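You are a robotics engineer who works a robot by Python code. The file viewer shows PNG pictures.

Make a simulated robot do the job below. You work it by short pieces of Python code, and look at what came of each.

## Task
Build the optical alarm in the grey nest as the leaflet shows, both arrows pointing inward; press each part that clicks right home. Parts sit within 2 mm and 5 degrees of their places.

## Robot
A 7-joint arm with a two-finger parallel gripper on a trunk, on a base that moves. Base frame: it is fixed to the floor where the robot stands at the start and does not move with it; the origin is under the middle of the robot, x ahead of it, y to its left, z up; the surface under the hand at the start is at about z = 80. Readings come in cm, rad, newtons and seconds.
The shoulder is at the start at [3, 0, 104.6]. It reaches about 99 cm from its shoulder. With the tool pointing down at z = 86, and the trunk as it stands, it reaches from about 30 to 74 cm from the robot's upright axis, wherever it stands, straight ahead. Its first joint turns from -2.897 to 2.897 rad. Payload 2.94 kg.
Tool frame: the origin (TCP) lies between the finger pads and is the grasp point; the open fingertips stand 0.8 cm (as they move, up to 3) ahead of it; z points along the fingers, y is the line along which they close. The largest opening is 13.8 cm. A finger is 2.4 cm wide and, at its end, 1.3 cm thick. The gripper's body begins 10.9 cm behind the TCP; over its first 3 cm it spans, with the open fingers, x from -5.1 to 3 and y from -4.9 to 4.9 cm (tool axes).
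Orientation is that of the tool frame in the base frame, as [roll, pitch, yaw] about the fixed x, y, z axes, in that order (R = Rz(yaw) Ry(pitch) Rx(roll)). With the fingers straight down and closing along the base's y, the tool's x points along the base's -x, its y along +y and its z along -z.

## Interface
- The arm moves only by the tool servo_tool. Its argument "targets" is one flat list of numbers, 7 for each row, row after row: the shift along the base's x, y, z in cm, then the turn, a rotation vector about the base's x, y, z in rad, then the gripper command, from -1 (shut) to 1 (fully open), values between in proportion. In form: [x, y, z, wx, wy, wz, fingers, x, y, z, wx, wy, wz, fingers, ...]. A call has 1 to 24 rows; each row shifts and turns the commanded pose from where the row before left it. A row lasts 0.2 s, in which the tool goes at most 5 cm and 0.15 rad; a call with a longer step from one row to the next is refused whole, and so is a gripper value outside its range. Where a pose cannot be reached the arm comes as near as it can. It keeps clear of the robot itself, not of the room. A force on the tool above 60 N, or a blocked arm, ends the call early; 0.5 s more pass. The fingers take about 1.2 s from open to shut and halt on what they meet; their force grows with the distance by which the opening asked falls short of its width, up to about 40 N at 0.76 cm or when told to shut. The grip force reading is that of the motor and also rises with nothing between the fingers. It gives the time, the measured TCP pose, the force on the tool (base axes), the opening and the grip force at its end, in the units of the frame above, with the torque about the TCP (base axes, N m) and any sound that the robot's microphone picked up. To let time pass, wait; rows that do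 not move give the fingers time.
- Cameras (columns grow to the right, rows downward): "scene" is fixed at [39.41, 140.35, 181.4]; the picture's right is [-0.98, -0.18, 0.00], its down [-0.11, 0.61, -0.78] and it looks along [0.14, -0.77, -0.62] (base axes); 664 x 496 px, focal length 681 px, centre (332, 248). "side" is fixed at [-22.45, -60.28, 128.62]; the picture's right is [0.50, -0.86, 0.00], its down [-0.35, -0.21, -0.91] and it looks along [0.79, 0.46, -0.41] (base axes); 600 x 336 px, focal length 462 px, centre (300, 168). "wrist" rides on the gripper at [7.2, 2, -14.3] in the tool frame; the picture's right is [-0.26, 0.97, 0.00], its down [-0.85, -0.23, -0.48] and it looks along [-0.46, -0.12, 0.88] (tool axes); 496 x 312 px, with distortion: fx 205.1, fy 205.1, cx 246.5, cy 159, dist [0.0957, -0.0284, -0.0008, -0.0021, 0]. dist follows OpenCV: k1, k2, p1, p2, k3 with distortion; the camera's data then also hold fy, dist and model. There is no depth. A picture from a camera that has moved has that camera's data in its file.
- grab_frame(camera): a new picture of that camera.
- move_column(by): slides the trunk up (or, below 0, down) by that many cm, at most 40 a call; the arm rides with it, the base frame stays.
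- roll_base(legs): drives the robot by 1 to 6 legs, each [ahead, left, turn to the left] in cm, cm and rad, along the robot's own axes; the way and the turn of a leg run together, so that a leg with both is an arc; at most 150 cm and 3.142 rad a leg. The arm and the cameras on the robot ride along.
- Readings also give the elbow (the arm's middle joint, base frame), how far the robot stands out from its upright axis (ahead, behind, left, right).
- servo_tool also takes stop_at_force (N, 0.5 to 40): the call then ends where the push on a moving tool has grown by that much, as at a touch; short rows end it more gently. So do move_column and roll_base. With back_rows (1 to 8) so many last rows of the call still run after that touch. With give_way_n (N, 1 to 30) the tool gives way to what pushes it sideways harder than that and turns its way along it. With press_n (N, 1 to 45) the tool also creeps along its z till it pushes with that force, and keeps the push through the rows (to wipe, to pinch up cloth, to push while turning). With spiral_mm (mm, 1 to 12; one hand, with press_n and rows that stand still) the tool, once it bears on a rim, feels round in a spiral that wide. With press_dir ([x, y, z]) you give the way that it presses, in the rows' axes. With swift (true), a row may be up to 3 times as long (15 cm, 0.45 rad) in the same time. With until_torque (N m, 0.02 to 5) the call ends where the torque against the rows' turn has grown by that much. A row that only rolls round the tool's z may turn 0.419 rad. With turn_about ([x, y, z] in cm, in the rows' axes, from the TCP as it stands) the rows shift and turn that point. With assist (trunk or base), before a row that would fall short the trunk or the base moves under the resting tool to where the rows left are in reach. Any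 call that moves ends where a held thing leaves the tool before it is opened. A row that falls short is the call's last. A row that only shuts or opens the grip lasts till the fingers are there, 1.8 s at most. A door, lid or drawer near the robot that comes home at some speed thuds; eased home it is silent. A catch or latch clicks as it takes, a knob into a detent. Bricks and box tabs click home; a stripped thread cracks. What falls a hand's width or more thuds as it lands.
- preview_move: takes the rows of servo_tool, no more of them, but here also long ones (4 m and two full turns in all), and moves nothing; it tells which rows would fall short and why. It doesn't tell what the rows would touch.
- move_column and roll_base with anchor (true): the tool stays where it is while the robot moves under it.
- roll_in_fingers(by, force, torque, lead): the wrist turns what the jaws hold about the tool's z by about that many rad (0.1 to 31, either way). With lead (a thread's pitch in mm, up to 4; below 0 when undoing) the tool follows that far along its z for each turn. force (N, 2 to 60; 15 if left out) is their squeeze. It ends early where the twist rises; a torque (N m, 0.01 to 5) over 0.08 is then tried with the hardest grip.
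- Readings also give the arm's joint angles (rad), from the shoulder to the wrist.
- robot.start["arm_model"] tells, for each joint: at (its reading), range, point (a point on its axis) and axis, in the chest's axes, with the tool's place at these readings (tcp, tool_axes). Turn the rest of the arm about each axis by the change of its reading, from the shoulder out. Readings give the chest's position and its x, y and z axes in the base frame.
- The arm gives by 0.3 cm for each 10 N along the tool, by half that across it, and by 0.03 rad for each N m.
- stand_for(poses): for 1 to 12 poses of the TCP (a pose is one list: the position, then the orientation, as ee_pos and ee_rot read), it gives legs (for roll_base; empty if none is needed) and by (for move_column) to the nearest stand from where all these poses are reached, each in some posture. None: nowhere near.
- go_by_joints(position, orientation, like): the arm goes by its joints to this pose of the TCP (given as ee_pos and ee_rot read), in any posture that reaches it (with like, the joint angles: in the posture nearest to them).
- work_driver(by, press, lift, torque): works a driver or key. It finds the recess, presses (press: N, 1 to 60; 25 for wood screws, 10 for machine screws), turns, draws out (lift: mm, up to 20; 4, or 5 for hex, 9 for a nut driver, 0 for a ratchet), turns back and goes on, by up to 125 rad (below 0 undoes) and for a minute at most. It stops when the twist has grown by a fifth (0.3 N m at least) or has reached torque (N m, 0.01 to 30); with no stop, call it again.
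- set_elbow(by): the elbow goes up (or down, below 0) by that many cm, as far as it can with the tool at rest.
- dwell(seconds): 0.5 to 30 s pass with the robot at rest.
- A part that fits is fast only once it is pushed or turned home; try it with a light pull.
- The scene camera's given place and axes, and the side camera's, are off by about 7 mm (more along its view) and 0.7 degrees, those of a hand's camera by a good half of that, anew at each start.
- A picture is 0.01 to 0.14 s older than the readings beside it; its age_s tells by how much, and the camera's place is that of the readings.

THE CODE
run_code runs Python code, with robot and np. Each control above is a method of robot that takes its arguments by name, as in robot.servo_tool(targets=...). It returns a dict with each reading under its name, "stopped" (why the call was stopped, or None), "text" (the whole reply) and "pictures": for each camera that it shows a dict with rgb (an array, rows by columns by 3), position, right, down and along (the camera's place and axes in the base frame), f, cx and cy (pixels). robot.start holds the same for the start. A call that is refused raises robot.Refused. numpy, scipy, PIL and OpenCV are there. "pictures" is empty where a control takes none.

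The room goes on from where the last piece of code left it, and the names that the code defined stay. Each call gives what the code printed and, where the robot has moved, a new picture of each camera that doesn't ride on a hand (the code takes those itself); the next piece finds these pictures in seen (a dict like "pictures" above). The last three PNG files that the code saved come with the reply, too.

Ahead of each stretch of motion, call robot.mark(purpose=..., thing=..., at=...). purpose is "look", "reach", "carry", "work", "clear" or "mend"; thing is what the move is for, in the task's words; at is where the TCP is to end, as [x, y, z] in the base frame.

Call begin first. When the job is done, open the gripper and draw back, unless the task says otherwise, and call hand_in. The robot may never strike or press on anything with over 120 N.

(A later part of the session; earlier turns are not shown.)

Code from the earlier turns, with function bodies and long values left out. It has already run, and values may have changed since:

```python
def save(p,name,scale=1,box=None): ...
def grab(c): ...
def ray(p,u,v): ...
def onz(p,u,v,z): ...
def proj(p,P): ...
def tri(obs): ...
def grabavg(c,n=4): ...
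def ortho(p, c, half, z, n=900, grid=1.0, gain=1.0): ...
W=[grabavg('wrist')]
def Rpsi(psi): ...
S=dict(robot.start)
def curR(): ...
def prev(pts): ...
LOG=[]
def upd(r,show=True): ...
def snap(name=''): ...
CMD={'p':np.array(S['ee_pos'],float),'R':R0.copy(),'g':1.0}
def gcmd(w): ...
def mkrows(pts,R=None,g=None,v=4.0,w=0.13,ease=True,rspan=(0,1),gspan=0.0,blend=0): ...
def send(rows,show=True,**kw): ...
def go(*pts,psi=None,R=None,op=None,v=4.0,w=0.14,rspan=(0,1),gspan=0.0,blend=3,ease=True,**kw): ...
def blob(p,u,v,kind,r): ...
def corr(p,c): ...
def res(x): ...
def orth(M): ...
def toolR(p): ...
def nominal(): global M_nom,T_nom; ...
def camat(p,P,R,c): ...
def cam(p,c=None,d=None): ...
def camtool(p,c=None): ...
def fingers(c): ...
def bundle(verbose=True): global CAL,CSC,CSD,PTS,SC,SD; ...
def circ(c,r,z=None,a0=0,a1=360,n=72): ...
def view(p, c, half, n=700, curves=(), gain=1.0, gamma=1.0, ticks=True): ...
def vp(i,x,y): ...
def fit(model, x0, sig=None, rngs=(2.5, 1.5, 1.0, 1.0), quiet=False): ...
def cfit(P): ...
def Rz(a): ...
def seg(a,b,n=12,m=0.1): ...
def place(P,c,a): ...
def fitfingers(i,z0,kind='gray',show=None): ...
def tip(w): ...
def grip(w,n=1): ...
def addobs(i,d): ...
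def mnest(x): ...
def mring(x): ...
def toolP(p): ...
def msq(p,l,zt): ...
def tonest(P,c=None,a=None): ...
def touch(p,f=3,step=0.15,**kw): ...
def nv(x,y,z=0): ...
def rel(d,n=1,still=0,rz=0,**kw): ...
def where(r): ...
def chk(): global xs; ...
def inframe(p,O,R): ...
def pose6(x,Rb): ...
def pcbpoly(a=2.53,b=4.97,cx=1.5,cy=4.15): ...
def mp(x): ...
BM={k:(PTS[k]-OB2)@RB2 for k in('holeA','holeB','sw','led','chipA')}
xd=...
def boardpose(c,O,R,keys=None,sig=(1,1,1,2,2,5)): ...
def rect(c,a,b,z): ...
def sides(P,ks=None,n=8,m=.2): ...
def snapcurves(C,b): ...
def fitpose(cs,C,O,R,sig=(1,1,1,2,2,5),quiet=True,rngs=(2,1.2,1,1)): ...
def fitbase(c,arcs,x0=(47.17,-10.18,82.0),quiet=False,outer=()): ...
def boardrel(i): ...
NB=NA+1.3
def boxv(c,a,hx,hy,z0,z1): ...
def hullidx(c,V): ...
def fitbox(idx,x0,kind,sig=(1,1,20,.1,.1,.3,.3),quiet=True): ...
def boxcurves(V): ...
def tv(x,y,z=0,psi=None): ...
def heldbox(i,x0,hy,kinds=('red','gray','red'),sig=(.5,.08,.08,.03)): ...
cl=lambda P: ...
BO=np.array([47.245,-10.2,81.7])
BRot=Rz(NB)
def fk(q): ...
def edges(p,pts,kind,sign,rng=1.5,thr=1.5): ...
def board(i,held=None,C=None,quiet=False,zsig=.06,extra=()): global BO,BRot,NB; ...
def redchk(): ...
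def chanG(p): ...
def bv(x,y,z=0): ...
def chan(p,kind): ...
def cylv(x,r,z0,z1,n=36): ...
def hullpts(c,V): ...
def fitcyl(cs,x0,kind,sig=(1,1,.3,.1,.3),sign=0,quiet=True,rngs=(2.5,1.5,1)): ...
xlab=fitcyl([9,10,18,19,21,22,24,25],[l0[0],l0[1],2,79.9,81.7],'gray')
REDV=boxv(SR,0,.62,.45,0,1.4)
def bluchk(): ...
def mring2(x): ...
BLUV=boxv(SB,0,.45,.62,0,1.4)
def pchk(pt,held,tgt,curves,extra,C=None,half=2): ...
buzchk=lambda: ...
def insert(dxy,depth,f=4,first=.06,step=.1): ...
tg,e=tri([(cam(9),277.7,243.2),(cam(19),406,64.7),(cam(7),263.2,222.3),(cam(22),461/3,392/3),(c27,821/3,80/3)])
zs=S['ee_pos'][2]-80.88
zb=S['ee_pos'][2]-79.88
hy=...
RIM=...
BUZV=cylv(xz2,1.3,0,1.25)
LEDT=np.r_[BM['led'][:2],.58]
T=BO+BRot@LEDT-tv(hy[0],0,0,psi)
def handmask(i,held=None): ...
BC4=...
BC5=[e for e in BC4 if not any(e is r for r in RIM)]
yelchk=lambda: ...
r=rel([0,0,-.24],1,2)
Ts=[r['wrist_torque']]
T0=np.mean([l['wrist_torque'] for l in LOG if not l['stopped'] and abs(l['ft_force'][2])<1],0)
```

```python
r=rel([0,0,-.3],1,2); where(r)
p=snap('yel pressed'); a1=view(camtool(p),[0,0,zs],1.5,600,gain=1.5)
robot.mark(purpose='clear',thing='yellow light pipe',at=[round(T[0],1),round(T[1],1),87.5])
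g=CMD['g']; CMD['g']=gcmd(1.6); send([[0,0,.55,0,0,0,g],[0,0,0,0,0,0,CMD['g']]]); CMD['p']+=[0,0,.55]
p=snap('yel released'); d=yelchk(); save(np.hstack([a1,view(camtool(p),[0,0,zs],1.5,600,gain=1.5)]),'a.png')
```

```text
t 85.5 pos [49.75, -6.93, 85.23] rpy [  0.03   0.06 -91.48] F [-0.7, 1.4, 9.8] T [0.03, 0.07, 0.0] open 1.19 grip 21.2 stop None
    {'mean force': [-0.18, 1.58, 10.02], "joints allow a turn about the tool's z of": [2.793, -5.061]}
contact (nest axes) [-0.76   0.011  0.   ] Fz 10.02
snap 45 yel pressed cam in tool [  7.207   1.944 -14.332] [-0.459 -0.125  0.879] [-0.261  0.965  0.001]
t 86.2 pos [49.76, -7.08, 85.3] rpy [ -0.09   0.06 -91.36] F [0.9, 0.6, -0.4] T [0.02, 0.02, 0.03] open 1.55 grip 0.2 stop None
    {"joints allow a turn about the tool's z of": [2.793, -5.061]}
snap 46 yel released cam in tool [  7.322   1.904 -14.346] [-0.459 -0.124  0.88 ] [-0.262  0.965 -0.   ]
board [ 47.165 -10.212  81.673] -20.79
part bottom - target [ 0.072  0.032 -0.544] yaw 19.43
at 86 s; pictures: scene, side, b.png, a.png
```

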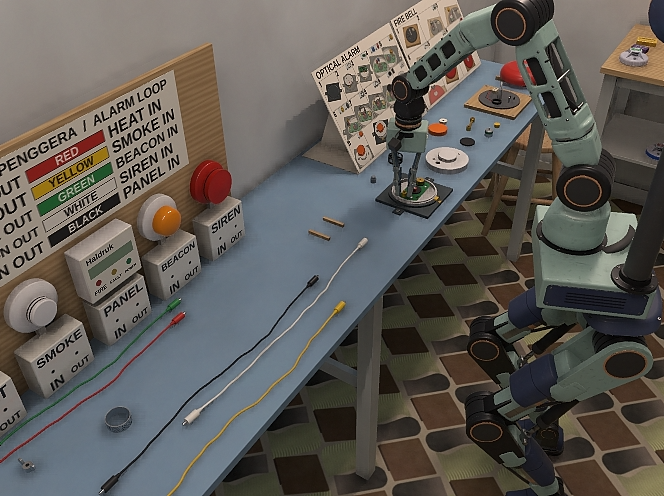

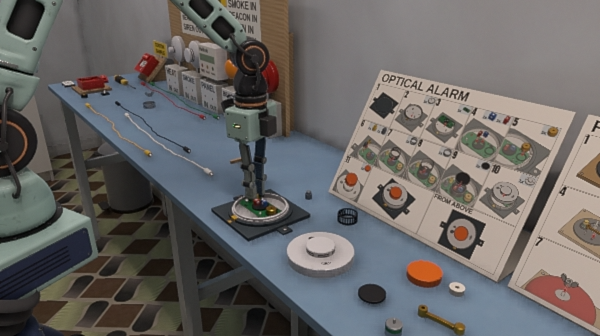

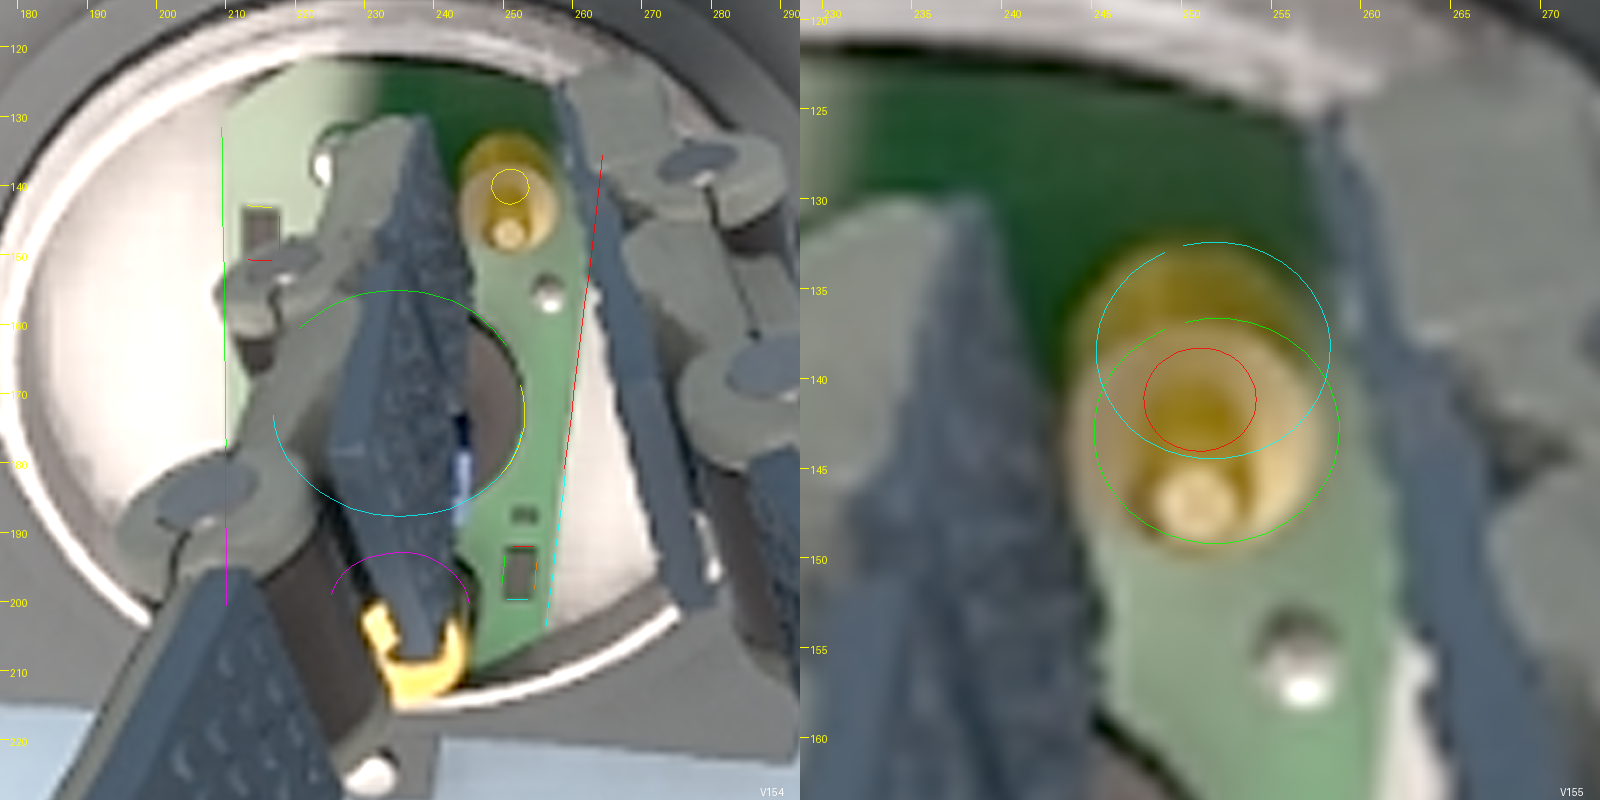

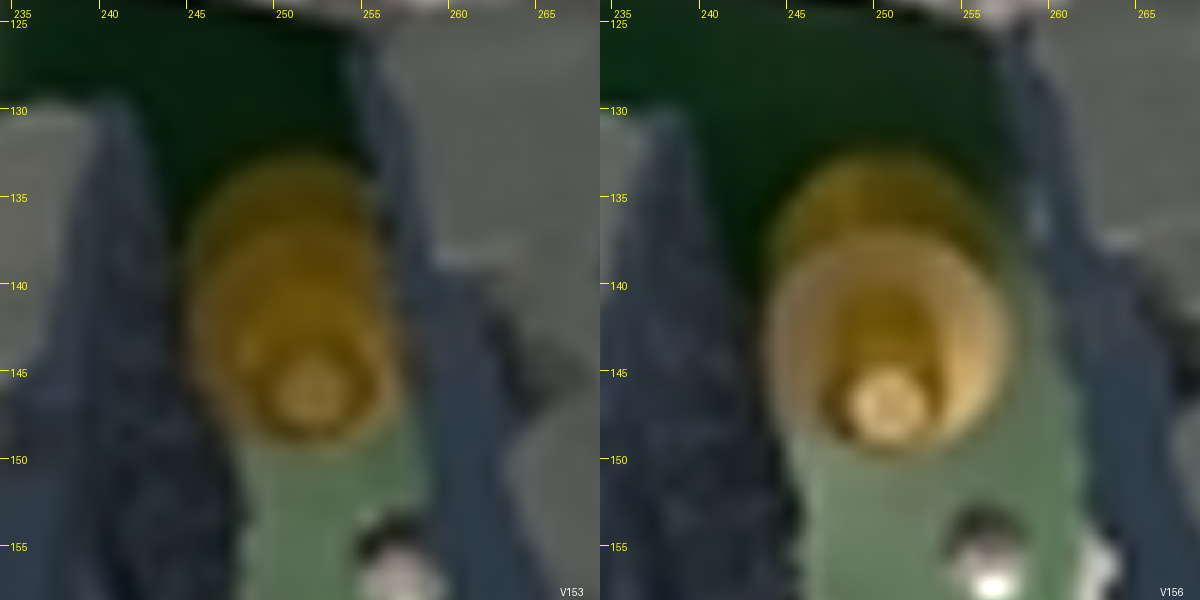

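```python
psi=NB-5.6
G=np.r_[tg[:2],83.6]-tv(-.1,0,0,psi)
robot.mark(purpose='reach',thing='grey test button',at=G.round(1).tolist())
go(CMD['p']+bv(-.08,0,2.3),G+[0,0,4.1],G+[0,0,2.3],psi=psi,op=2.5,v=3,blend=1.0,rspan=(.12,1),gspan=.25)
p=snap('grey hover'); save(p,'a.png',3); i=len(W)-1; W[i]['mask']=handmask(i); c=cam(i)
xg=fit(lambda x:[(c,circ(x,.78,79.88,psi+120,psi+240,16),'blue',0),(c,circ(x,.78,80.95,psi-80,psi+80,20),'blue',0),(c,circ(x,.52,81.56,n=24),'gray',0)],tg[:2],rngs=(1.5,1,1))
print('in tool',(np.r_[xg,81.56]-c['P'])@c['R'])
save(np.hstack([view(c,tg,1.8,600,cv,gain=1.5) for cv in([],[circ(xg,.78,79.88),circ(xg,.78,80.95),circ(xg,.52,81.56)])]),'b.png')
```

```text
t 89.0 pos [58.6, -15.15, 85.75] rpy [ -0.15   0.34 -26.45] F [-0.6, -0.1, 0.3] T [0.02, 0.02, 0.0] open 2.48 grip 0.0 stop None
    {"joints allow a turn about the tool's z of": [3.665, -3.491]}
   err [ 0.047  0.091 -0.15 ]
snap 47 grey hover cam in tool [  7.184   1.95  -14.362] [-0.46  -0.124  0.879] [-0.262  0.965 -0.001]
fit [ 58.704 -15.307] [(10, -0.58, 0.21), (20, -0.2, 0.22), (15, -0.67, 0.24)]
in tool [-0.171 -0.082  4.189]
at 89 s; pictures: scene, side, a.png, b.png
```

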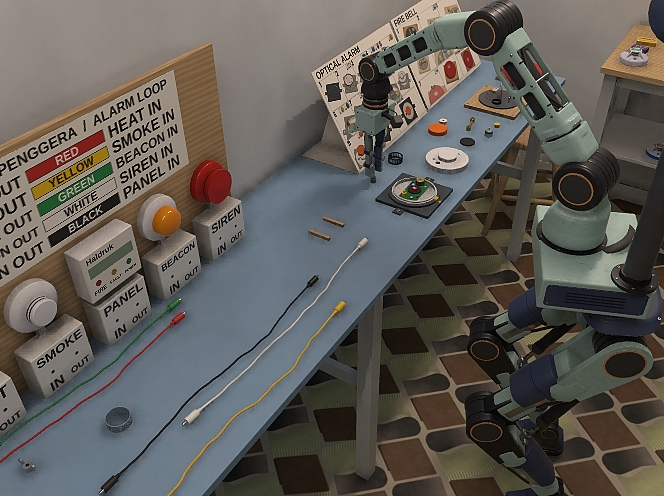

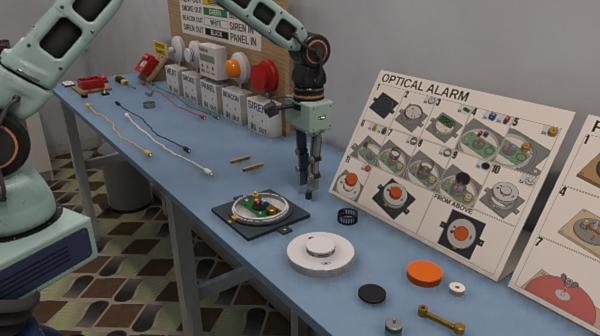

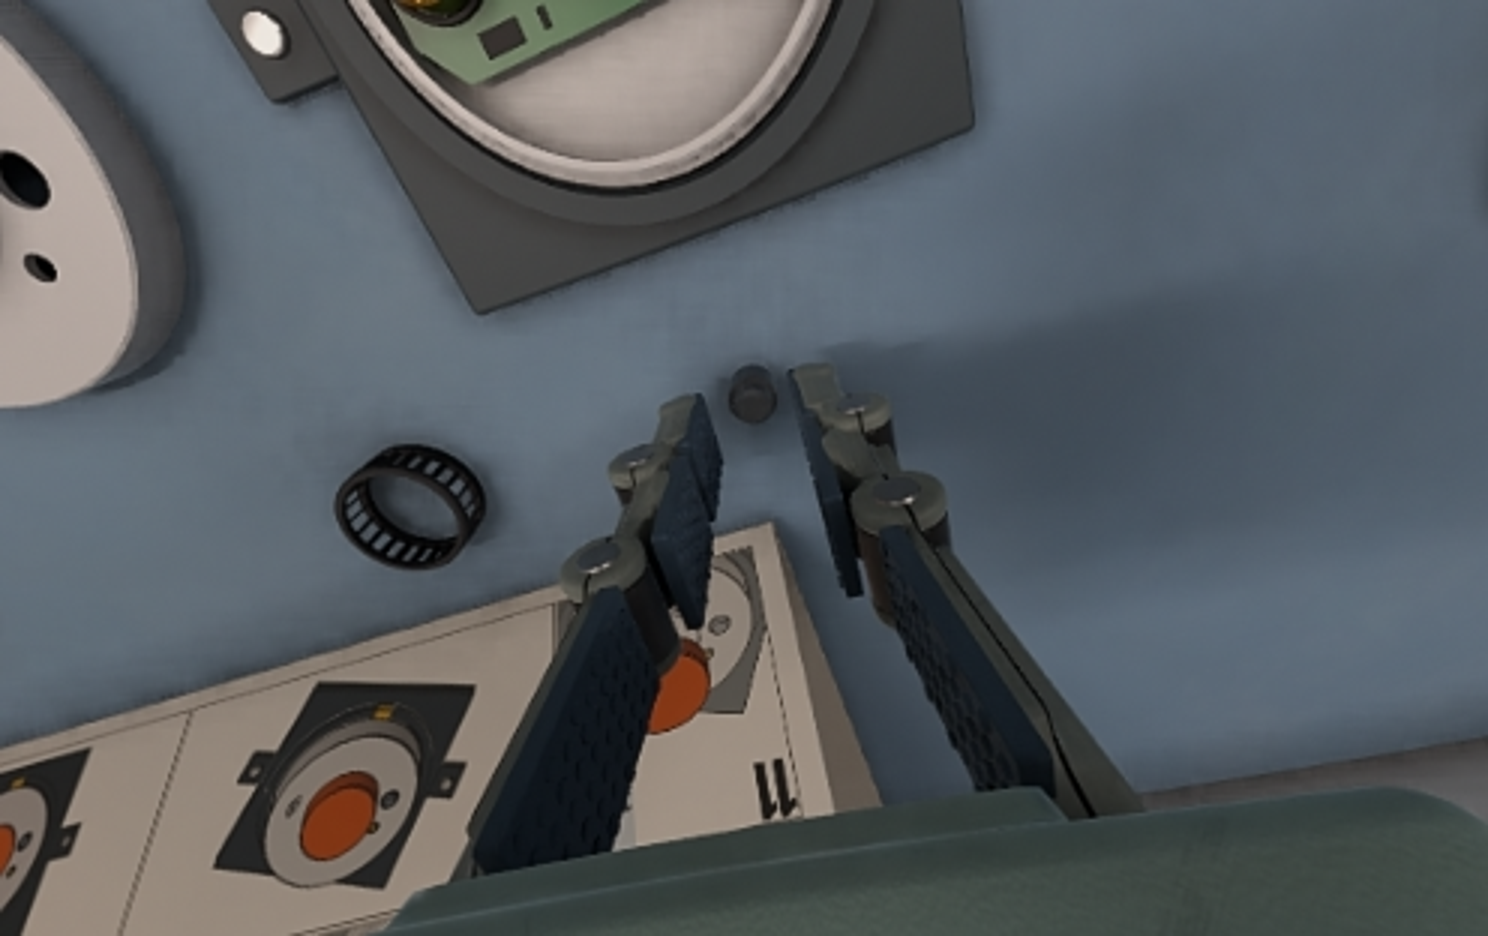

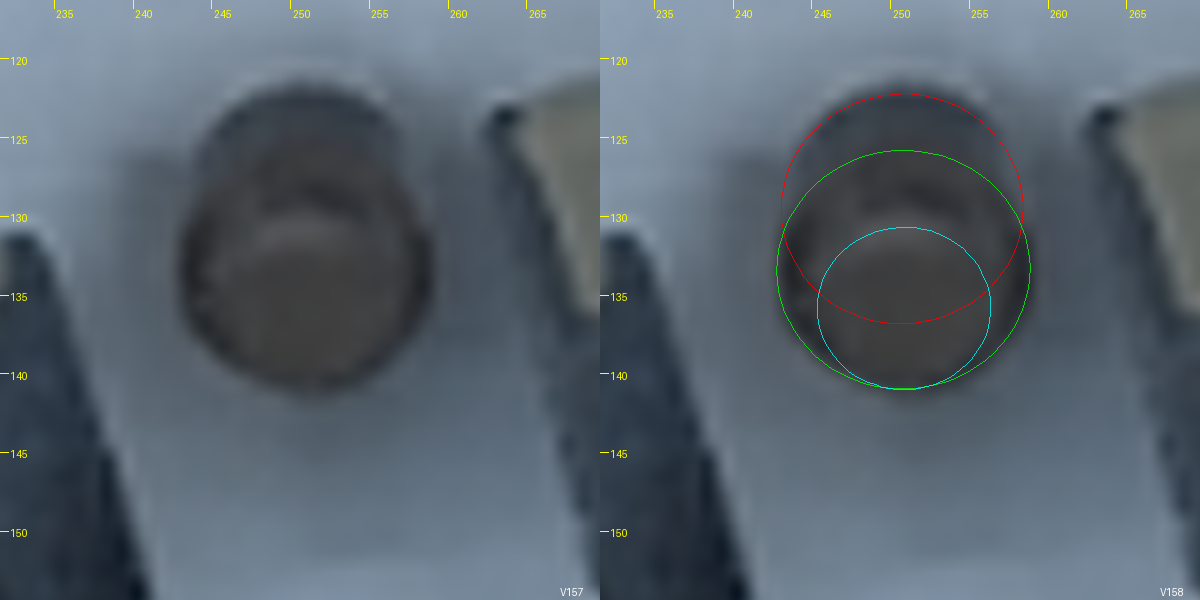

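```python
go(CMD['p']+tv(0,-.07,2.2),op=2.15,v=1.3); grip(0.95)
p=snap('grey gripped'); i=len(W)-1; q=camtool(W[i]); q['mask']=handmask(i)
zt=S['ee_pos'][2]-81.56; zs=S['ee_pos'][2]-80.95; zb=S['ee_pos'][2]-79.86
r1=S['opening']/2
def fitheld(q,x0): return fit(lambda x:[(q,circ(x,x[2],zb,-60,60,16),'gray',0),(q,circ(x,x[2],zs,120,240,16),'gray',0)],x0,sig=[1,.02,.02],rngs=(1.5,1,1))
hg=fitheld(q,[-.15,0,r1])
a1=view(q,[0,0,zs],1.8,600,[circ(hg,r1,zb),circ(hg,r1,zs),circ(hg,.52,zt)],gain=1.5)
SWT=np.r_[BM['sw'][:2],.55]
T=BO+BRot@SWT-tv(hg[0],0,0,psi); T[2]=81.7+.55+zb+.45
robot.mark(purpose='carry',thing='grey test button',at=[round(T[0],1),round(T[1],1),85.4])
go(CMD['p']+[0,0,4.4],T+[0,0,1.7],T,v=3,blend=1.0)
p=snap('grey over sw'); save(p,'a.png',5,(130,50,330,230)); i=len(W)-1; q=camtool(W[i]); q['mask']=handmask(i); fitheld(q,hg)
YELV=cylv(LEDT,.65,0,1.7)
BC6=[BC5[1],BC5[-2]]+[(e,'gray') for e in sides(rect(BM['chipB'],.25,.5,0),n=5)+sides(rect(BM['chipA'],.26,.42,0),n=5)]+[(circ(xd,xd[3],0,110,220,24),'green'),(circ(xd,xd[3],xd[2],265,330,16),'green'),(seg((2.52,-4,0),(2.52,-1,0),12,0),'green')]
grychk=lambda:pchk([hg[0],-.01,zb],cylv(hg,r1,zs,zb),SWT,[circ(SWT,.45)],[REDV,BLUV,BUZV,YELV],C=BC6)
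d=grychk()
```

```text
t 89.9 pos [58.64, -15.33, 83.7] rpy [ -0.15   0.34 -26.45] F [0.5, -0.7, -0.6] T [0.01, -0.01, -0.02] open 2.2 grip 0.1 stop None
    {"joints allow a turn about the tool's z of": [3.665, -3.491]}
   err [ 0.119 -0.026  0.   ]
t 90.9 pos [58.67, -15.33, 83.67] rpy [  0.03   0.   -26.33] F [-0.2, 0.4, 0.3] T [-0.01, 0.03, 0.02] open 1.61 grip 24.4 stop None
    {'mean force': [-0.11, 0.15, -0.19], "joints allow a turn about the tool's z of": [3.665, -3.491]}
snap 48 grey gripped cam in tool [  7.411   2.154 -14.289] [-0.458 -0.126  0.88 ] [-0.265  0.964  0.   ]
fit [-0.138 -0.02   0.83 ] [(12, 0.01, 0.17), (9, 0.0, 0.36)]
t 93.2 pos [47.58, -6.23, 86.4] rpy [  0.03   0.   -26.33] F [-0.2, 0.3, -0.1] T [0.0, 0.03, -0.03] open 1.61 grip 23.2 stop None
    {"joints allow a turn about the tool's z of": [4.014, -3.84]}
   err [ 0.024  0.014 -0.11 ]
snap 49 grey over sw cam in tool [  7.254   2.064 -14.409] [-0.459 -0.123  0.88 ] [-0.265  0.964 -0.003]
fit [-0.118 -0.04   0.826] [(14, 0.03, 0.12), (9, 0.0, 0.56)]
board [ 47.102 -10.193  81.672] -20.5
part bottom - target [0.112 0.036 0.373] yaw 84.16
at 93 s; pictures: scene, side, a.png, b.png
```

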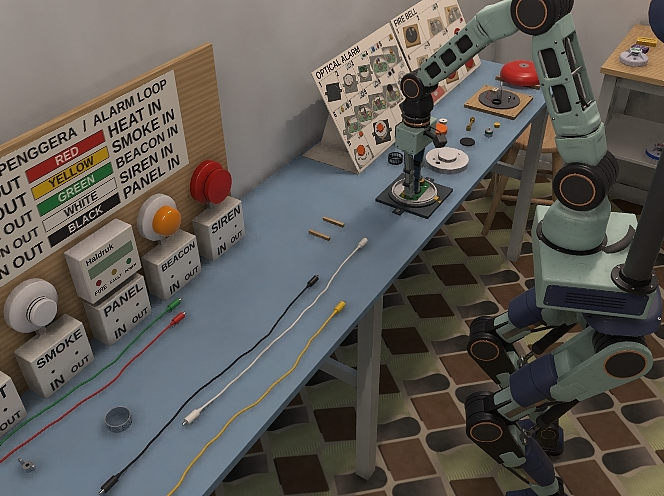

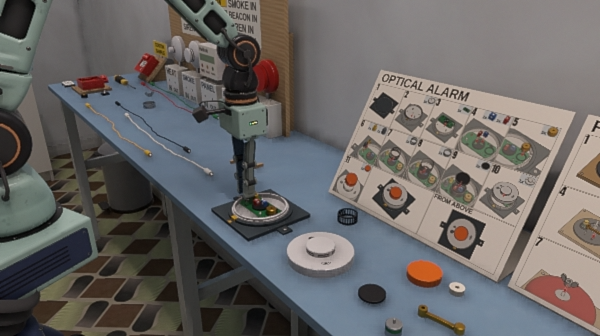

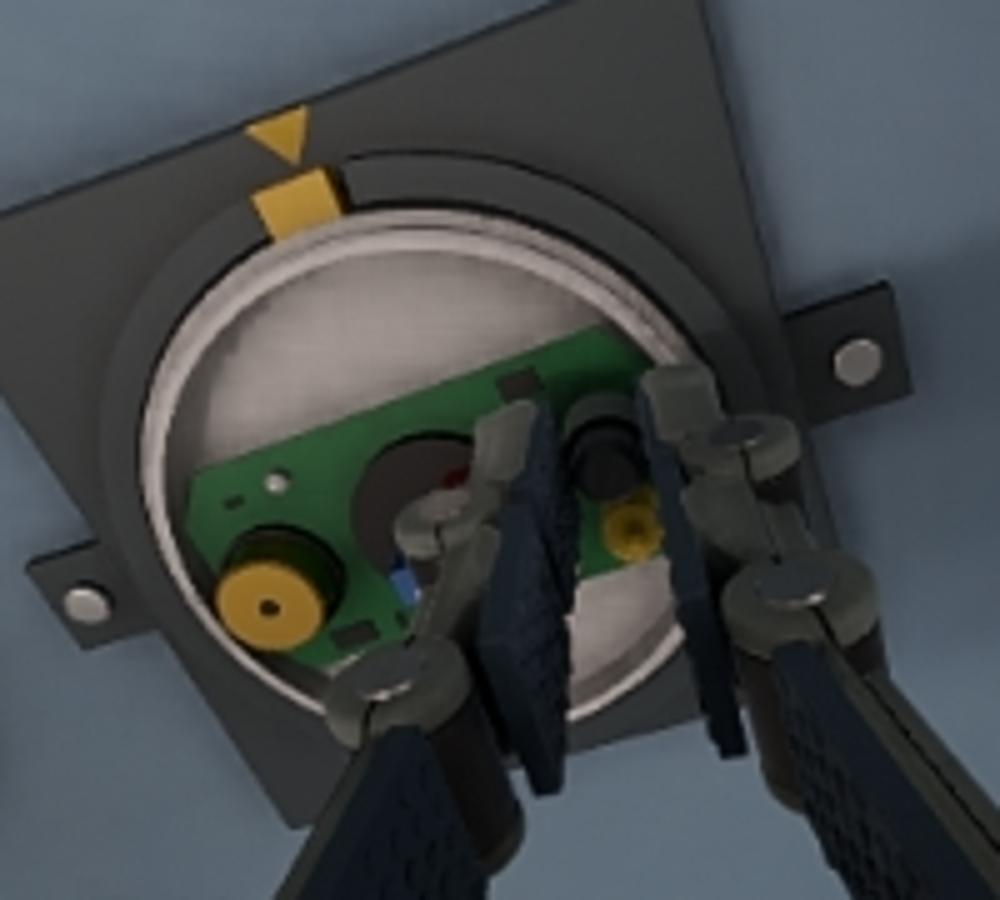

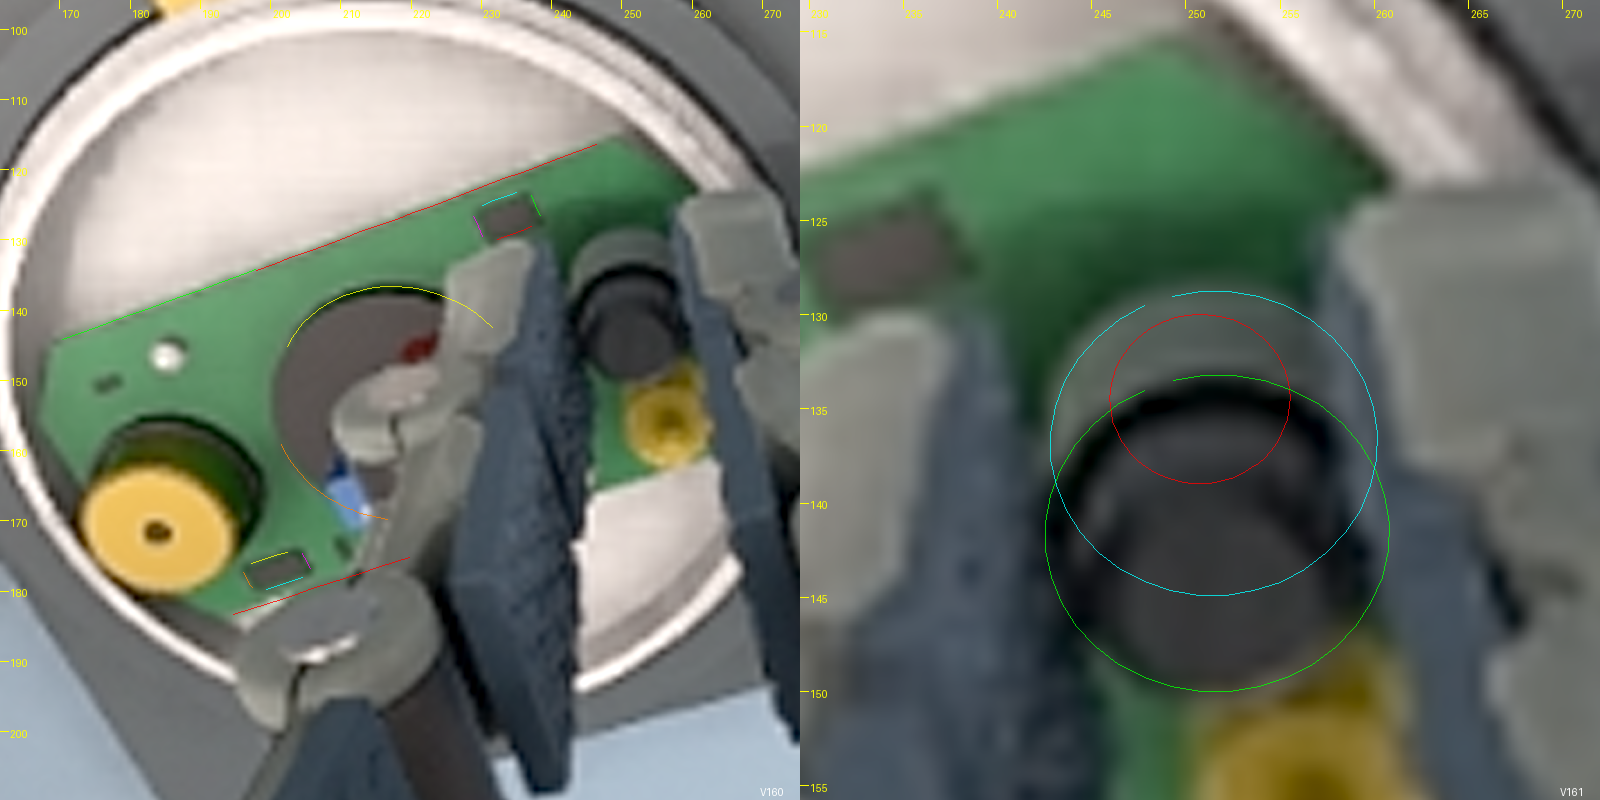

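```python
r=insert((-.085,-.02),1.45,4,first=.15,step=.12)
p=snap('grey in'); d=grychk()
```

```text
t 95.9 pos [47.48, -6.13, 85.33] rpy [  0.03   0.   -26.33] F [-0.4, -0.7, 0.3] T [0.02, 0.01, 0.02] open 1.61 grip 23.5 stop stopped in row 11: the force on the tool changed by as much as was asked; the commanded pose now lies on the row's line, as far along as the tool got
    {"joints allow a turn about the tool's z of": [4.014, -3.84], 'stopped in row 11': "the force on the tool changed by as much as was asked; the commanded pose now lies on the row's line, as far along as the tool got"}
snap 50 grey in cam in tool [  7.103   1.96  -14.549] [-0.46  -0.123  0.879] [-0.262  0.965 -0.002]
board [ 47.121 -10.107  81.569] -20.26
part bottom - target [ 0.03  -0.004 -0.577] yaw 83.93
at 96 s; pictures: scene, side, b.png
```

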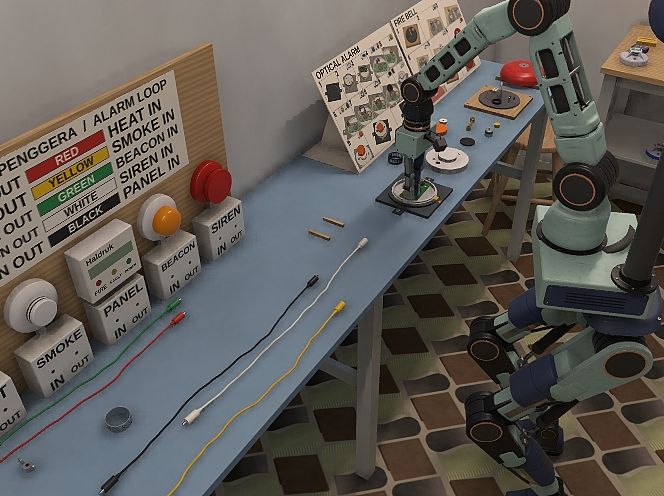

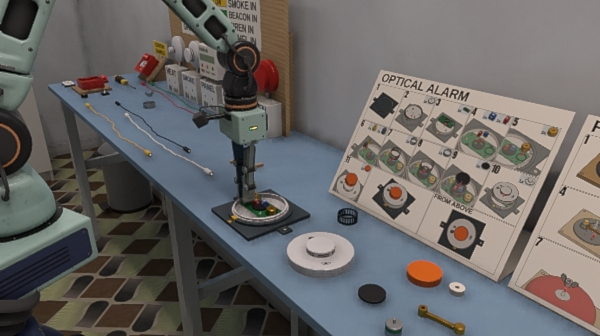

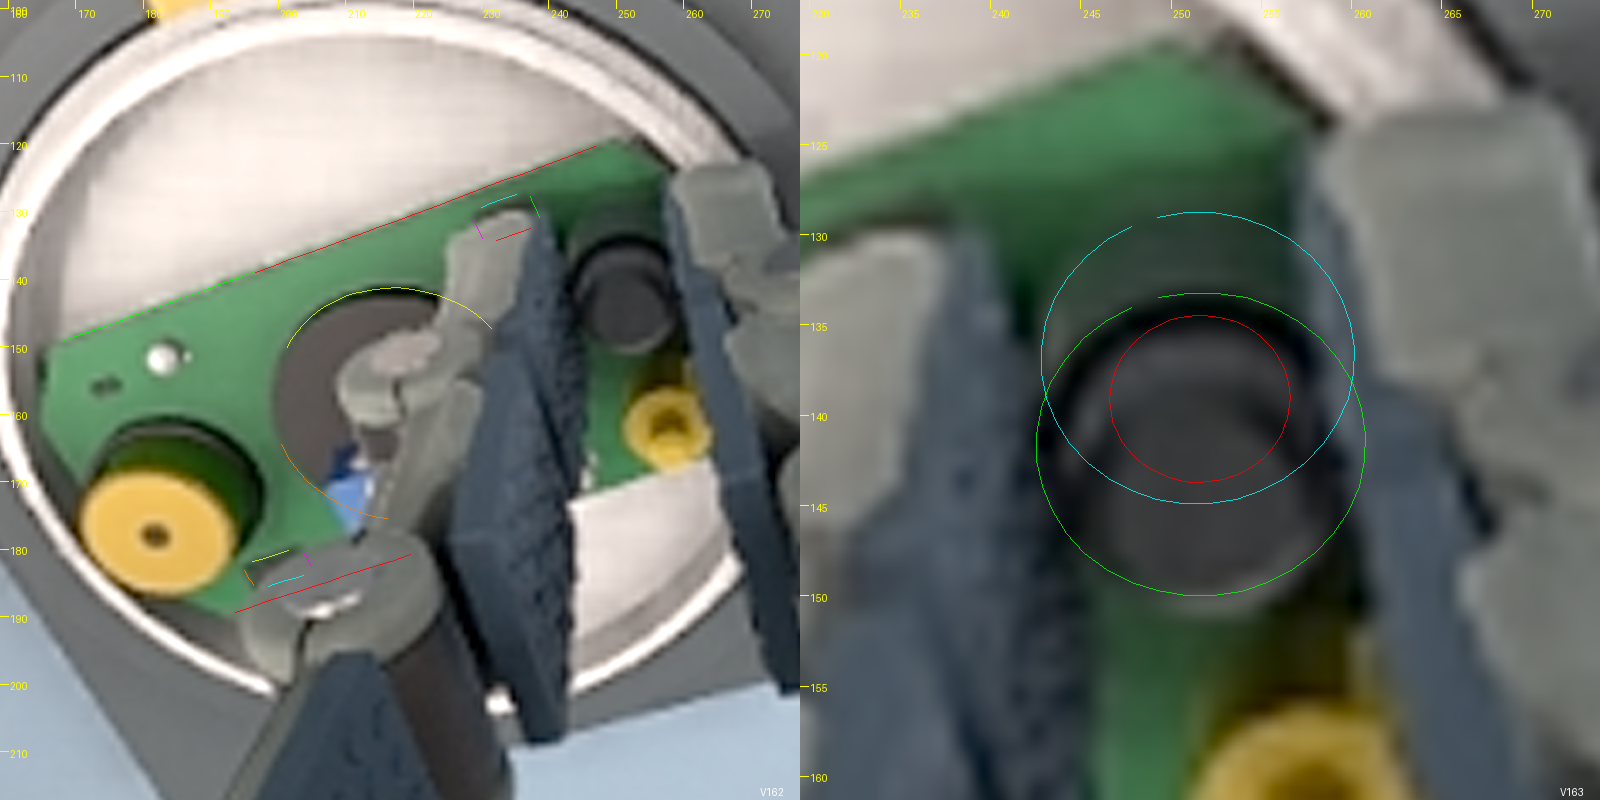

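```python
robot.mark(purpose='work',thing='grey test button',at=[round(T[0],1),round(T[1],1),85.3])
r=touch(CMD['p']+[0,0,-0.7],8,0.2)
robot.mark(purpose='clear',thing='grey test button',at=[round(T[0],1),round(T[1],1),87.8])
grip(2.0)
psi=-110.5
G=np.r_[xlab[:2],83.7]
robot.mark(purpose='reach',thing='black slatted ring',at=G.round(1).tolist())
go(CMD['p']+[0,0,2.6],G+[0,0,4.3],G+[0,0,2.3],psi=psi,op=5.2,v=3,blend=1.0,rspan=(.1,1),gspan=.2)
p=snap('lab hover'); save(p,'a.png',3); i=len(W)-1; W[i]['mask']=handmask(i); c=cam(i)
xl=fitcyl([i],xlab,'gray',sig=(1,1,.05,.02,.02)); print(xl,'in tool',(np.r_[xl[:2],xl[4]]-c['P'])@c['R'])
save(np.hstack([view(cam(j),[*xl[:2],80.7],3,650,gain=1.6,gamma=.6) for j in(i,47,40)]),'b.png')
```

```text
t 97.1 pos [47.48, -6.13, 85.33] rpy [  0.03   0.   -26.33] F [-0.4, -0.8, 0.0] T [0.0, 0.01, 0.04] open 1.61 grip 23.6 stop stopped in row 4: the force on the tool changed by as much as was asked; the commanded pose now lies on the row's line, as far along as the tool got
    {"joints allow a turn about the tool's z of": [4.014, -3.84], 'stopped in row 4': "the force on the tool changed by as much as was asked; the commanded pose now lies on the row's line, as far along as the tool got"}
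STOPPED stopped in row 4: the force on the tool changed by as much as was asked; the commanded pose now lies on the row's line, as far along as the tool got
t 97.7 pos [47.47, -6.13, 85.33] rpy [  0.03   0.   -26.33] F [0.4, -0.1, -0.1] T [-0.01, 0.0, -0.02] open 1.98 grip 0.1 stop None
    {'mean force': [-0.05, 0.11, 0.01], "joints allow a turn about the tool's z of": [4.014, -3.84]}
t 101.0 pos [54.06, -27.06, 86.03] rpy [  -0.09   -0.06 -110.44] F [-0.1, 0.2, -0.5] T [0.0, -0.01, 0.02] open 5.17 grip 0.0 stop None
    {"joints allow a turn about the tool's z of": [2.269, -4.712]}
   err [ 0.036 -0.111  0.03 ]
snap 51 lab hover cam in tool [  7.365   1.879 -14.42 ] [-0.461 -0.125  0.878] [-0.262  0.965  0.   ]
[ 54.001 -27.052   2.085  79.83   81.576] in tool [-0.012 -0.042  4.461]
at 101 s; pictures: scene, side, a.png, b.png
```

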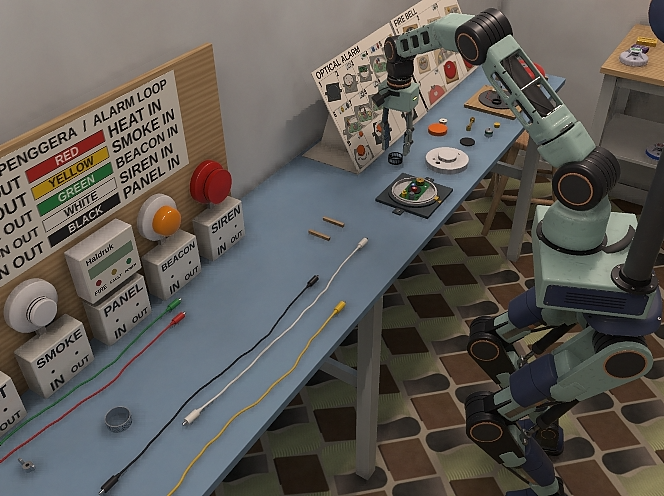

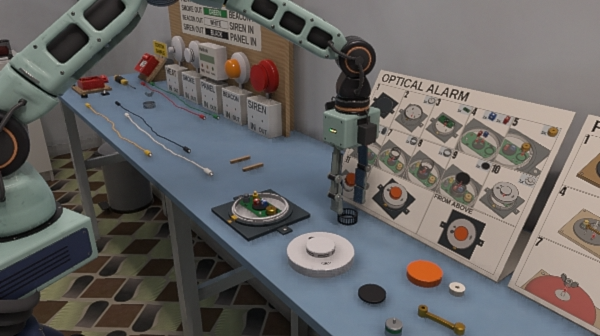

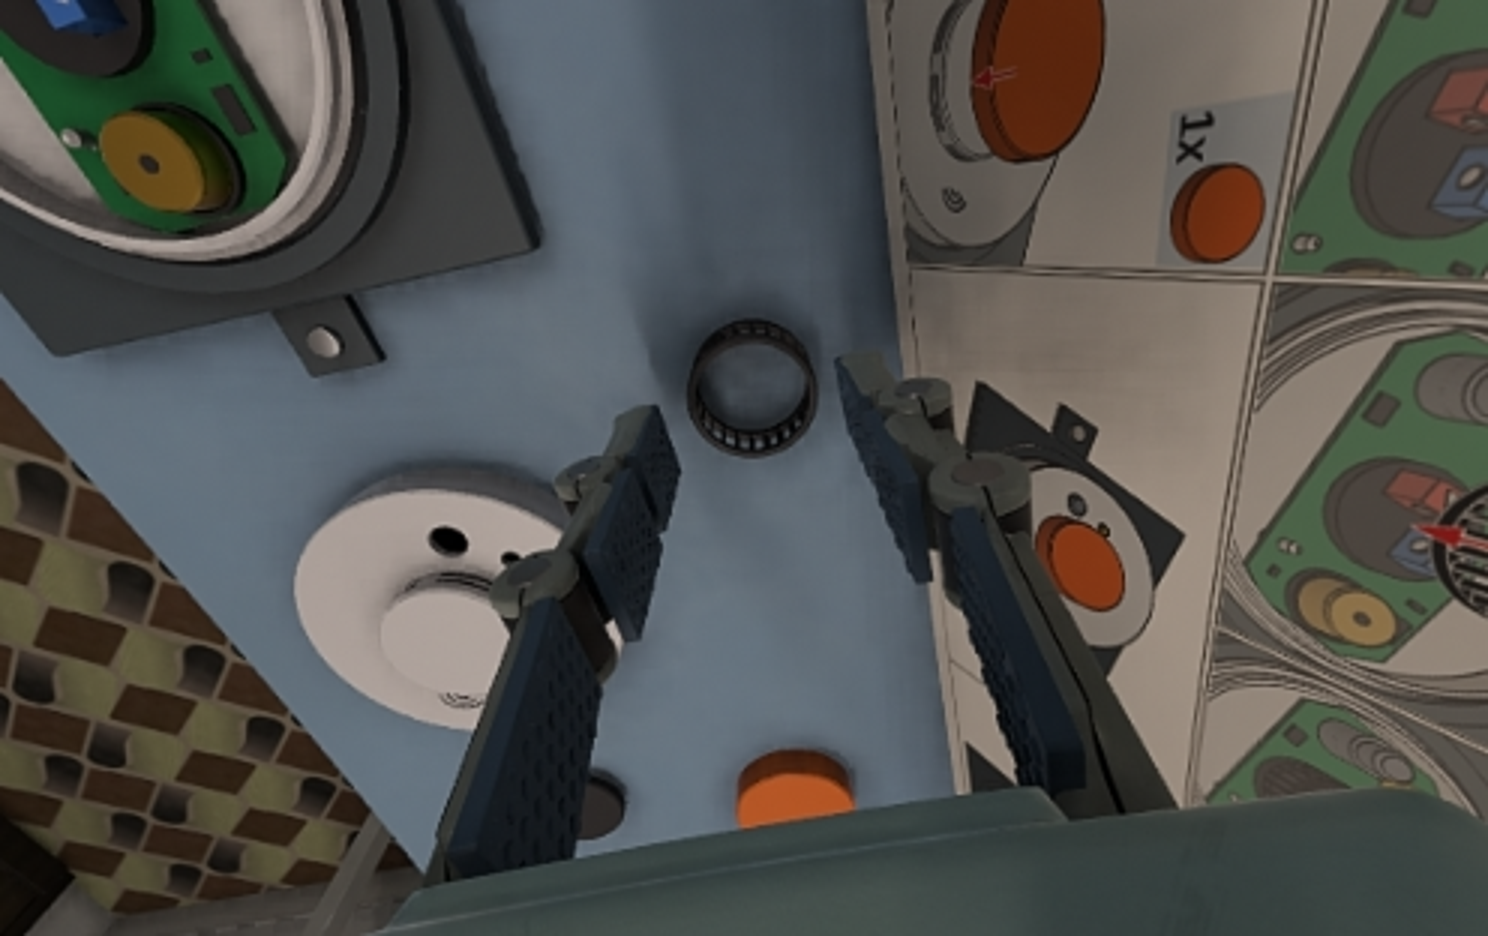

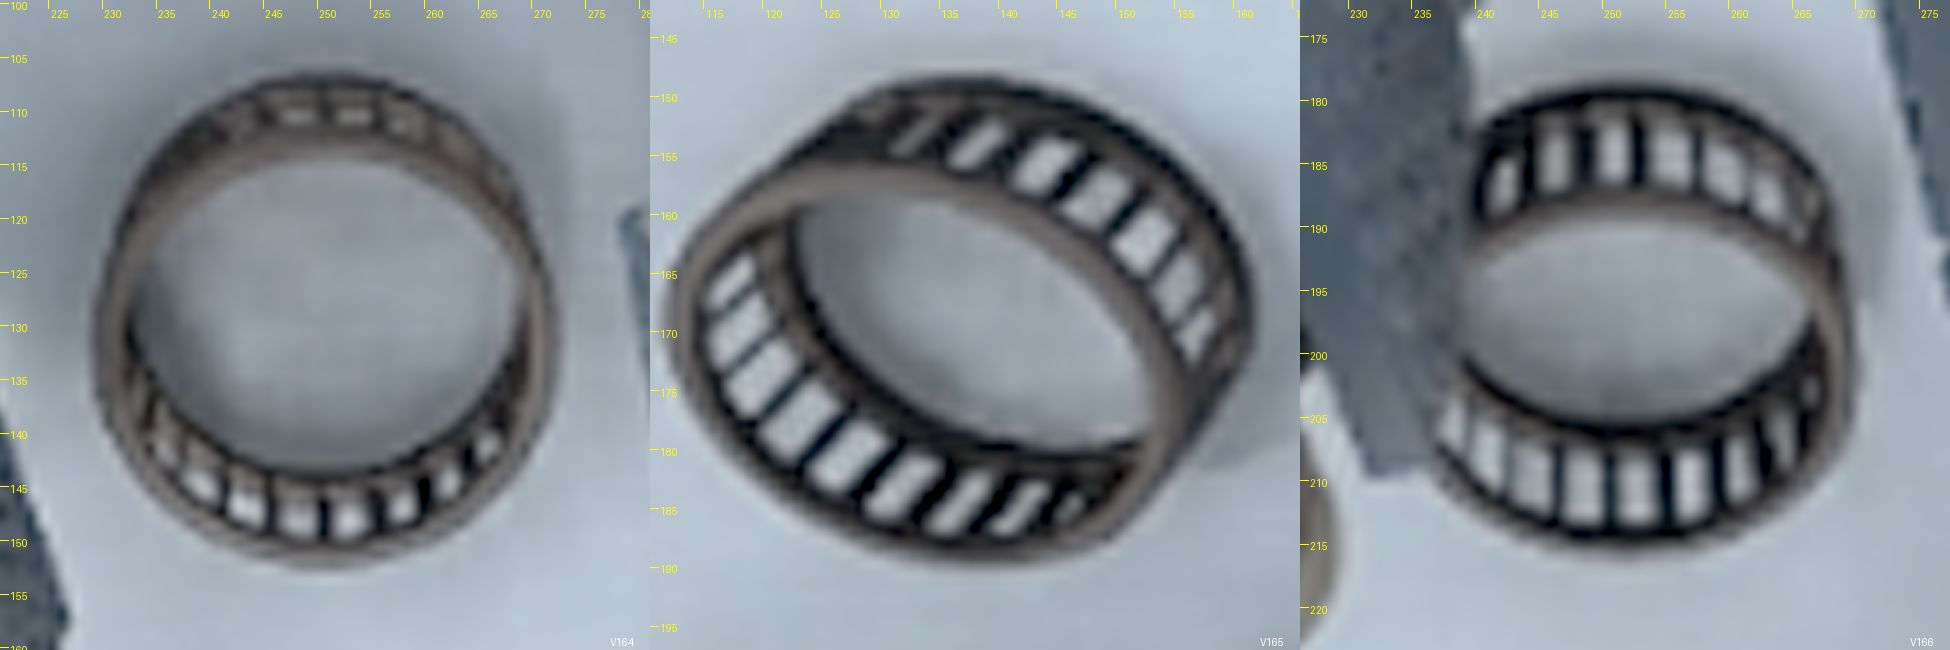

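```python
go(CMD['p']+tv(0,-.04,2.45),op=4.8,v=1.3); grip(3.5)
p=snap('lab gripped'); i=len(W)-1; q=camtool(W[i]); q['mask']=handmask(i)
zt=S['ee_pos'][2]-81.57; zb=S['ee_pos'][2]-79.85; r1=S['opening']/2
def fitlab(q,x0): return fit(lambda x:[(q,circ(x,x[2],x[5],-60,60,20),'gray',0),(q,circ(x,x[2],x[4],120,240,20),'gray',0),(q,circ(x,x[3],x[4],-60,60,20),'gray',0),(q,circ(x,x[3],x[5],130,230,20),'gray',0)],x0,sig=[1,.03,.05,.05,.04,.04],rngs=(1.5,1,1))
hl=fitlab(q,[0,0,r1,r1-.25,zt,zb])
DT=np.array([xd[0],xd[1],xd[2]])
T=BO+BRot@DT-tv(hl[0],0,0,psi); T[2]=83.35+zb
robot.mark(purpose='carry',thing='black slatted ring',at=[round(T[0],1),round(T[1],1),85.4])
go(CMD['p']+[0,0,4.4],T+[0,0,1.0],T,v=3,blend=1.0)
p=snap('lab over disc'); save(p,'a.png',5,(150,20,350,200))
GRYV=cylv(SWT,.85,0,1.7)
BC7=[BC5[0],BC5[1],BC5[-3],BC5[-2]]+[(e,'gray') for e in sides(rect(BM['chipB'],.25,.5,0),n=5)+sides(rect(BM['chipA'],.26,.42,0),n=5)]+[(circ(xd,xd[3],0,35,145,24),'green')]
labchk=lambda:pchk([hl[0],hl[1],hl[5]],cylv(hl,r1,hl[4],hl[5]),DT,[circ(DT,xd[3])],[BUZV,YELV,GRYV],C=BC7,half=3)
d=labchk()
```

```text
t 101.8 pos [53.9, -27.06, 83.72] rpy [  -0.09   -0.06 -110.44] F [-0.2, 0.6, -0.8] T [-0.01, 0.0, -0.01] open 4.75 grip 0.1 stop None
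    {"joints allow a turn about the tool's z of": [2.443, -4.712]}
   err [-0.086 -0.125  0.17 ]
t 102.8 pos [53.9, -27.06, 83.73] rpy [  -0.09   -0.06 -110.44] F [-0.2, -0.6, -0.6] T [0.01, 0.0, 0.0] open 4.08 grip 23.7 stop None
    {'mean force': [-0.28, 0.04, 0.05], "joints allow a turn about the tool's z of": [2.443, -4.712]}
snap 52 lab gripped cam in tool [  7.451   1.794 -14.31 ] [-0.46  -0.124  0.879] [-0.263  0.965 -0.001]
fit [-0.062 -0.019  2.128  1.816  2.207  3.806] [(20, 0.09, 0.17), (20, -0.07, 0.17), (20, -0.09, 0.27), (20, 0.1, 0.06)]
t 105.3 pos [47.16, -10.19, 87.33] rpy [  -0.15    0.06 -110.44] F [-0.7, -0.7, 0.5] T [0.05, 0.01, -0.01] open 4.08 grip 23.8 stop None
    {"joints allow a turn about the tool's z of": [2.618, -5.236]}
   err [-0.013 -0.155  0.1  ]
snap 53 lab over disc cam in tool [  7.383   2.008 -14.278] [-0.459 -0.124  0.88 ] [-0.262  0.965 -0.001]
board [ 47.061 -10.25   81.675] -20.56
part bottom - target [0.026 0.014 1.42 ] yaw 0.11
at 105 s; pictures: scene, side, a.png, b.png
```

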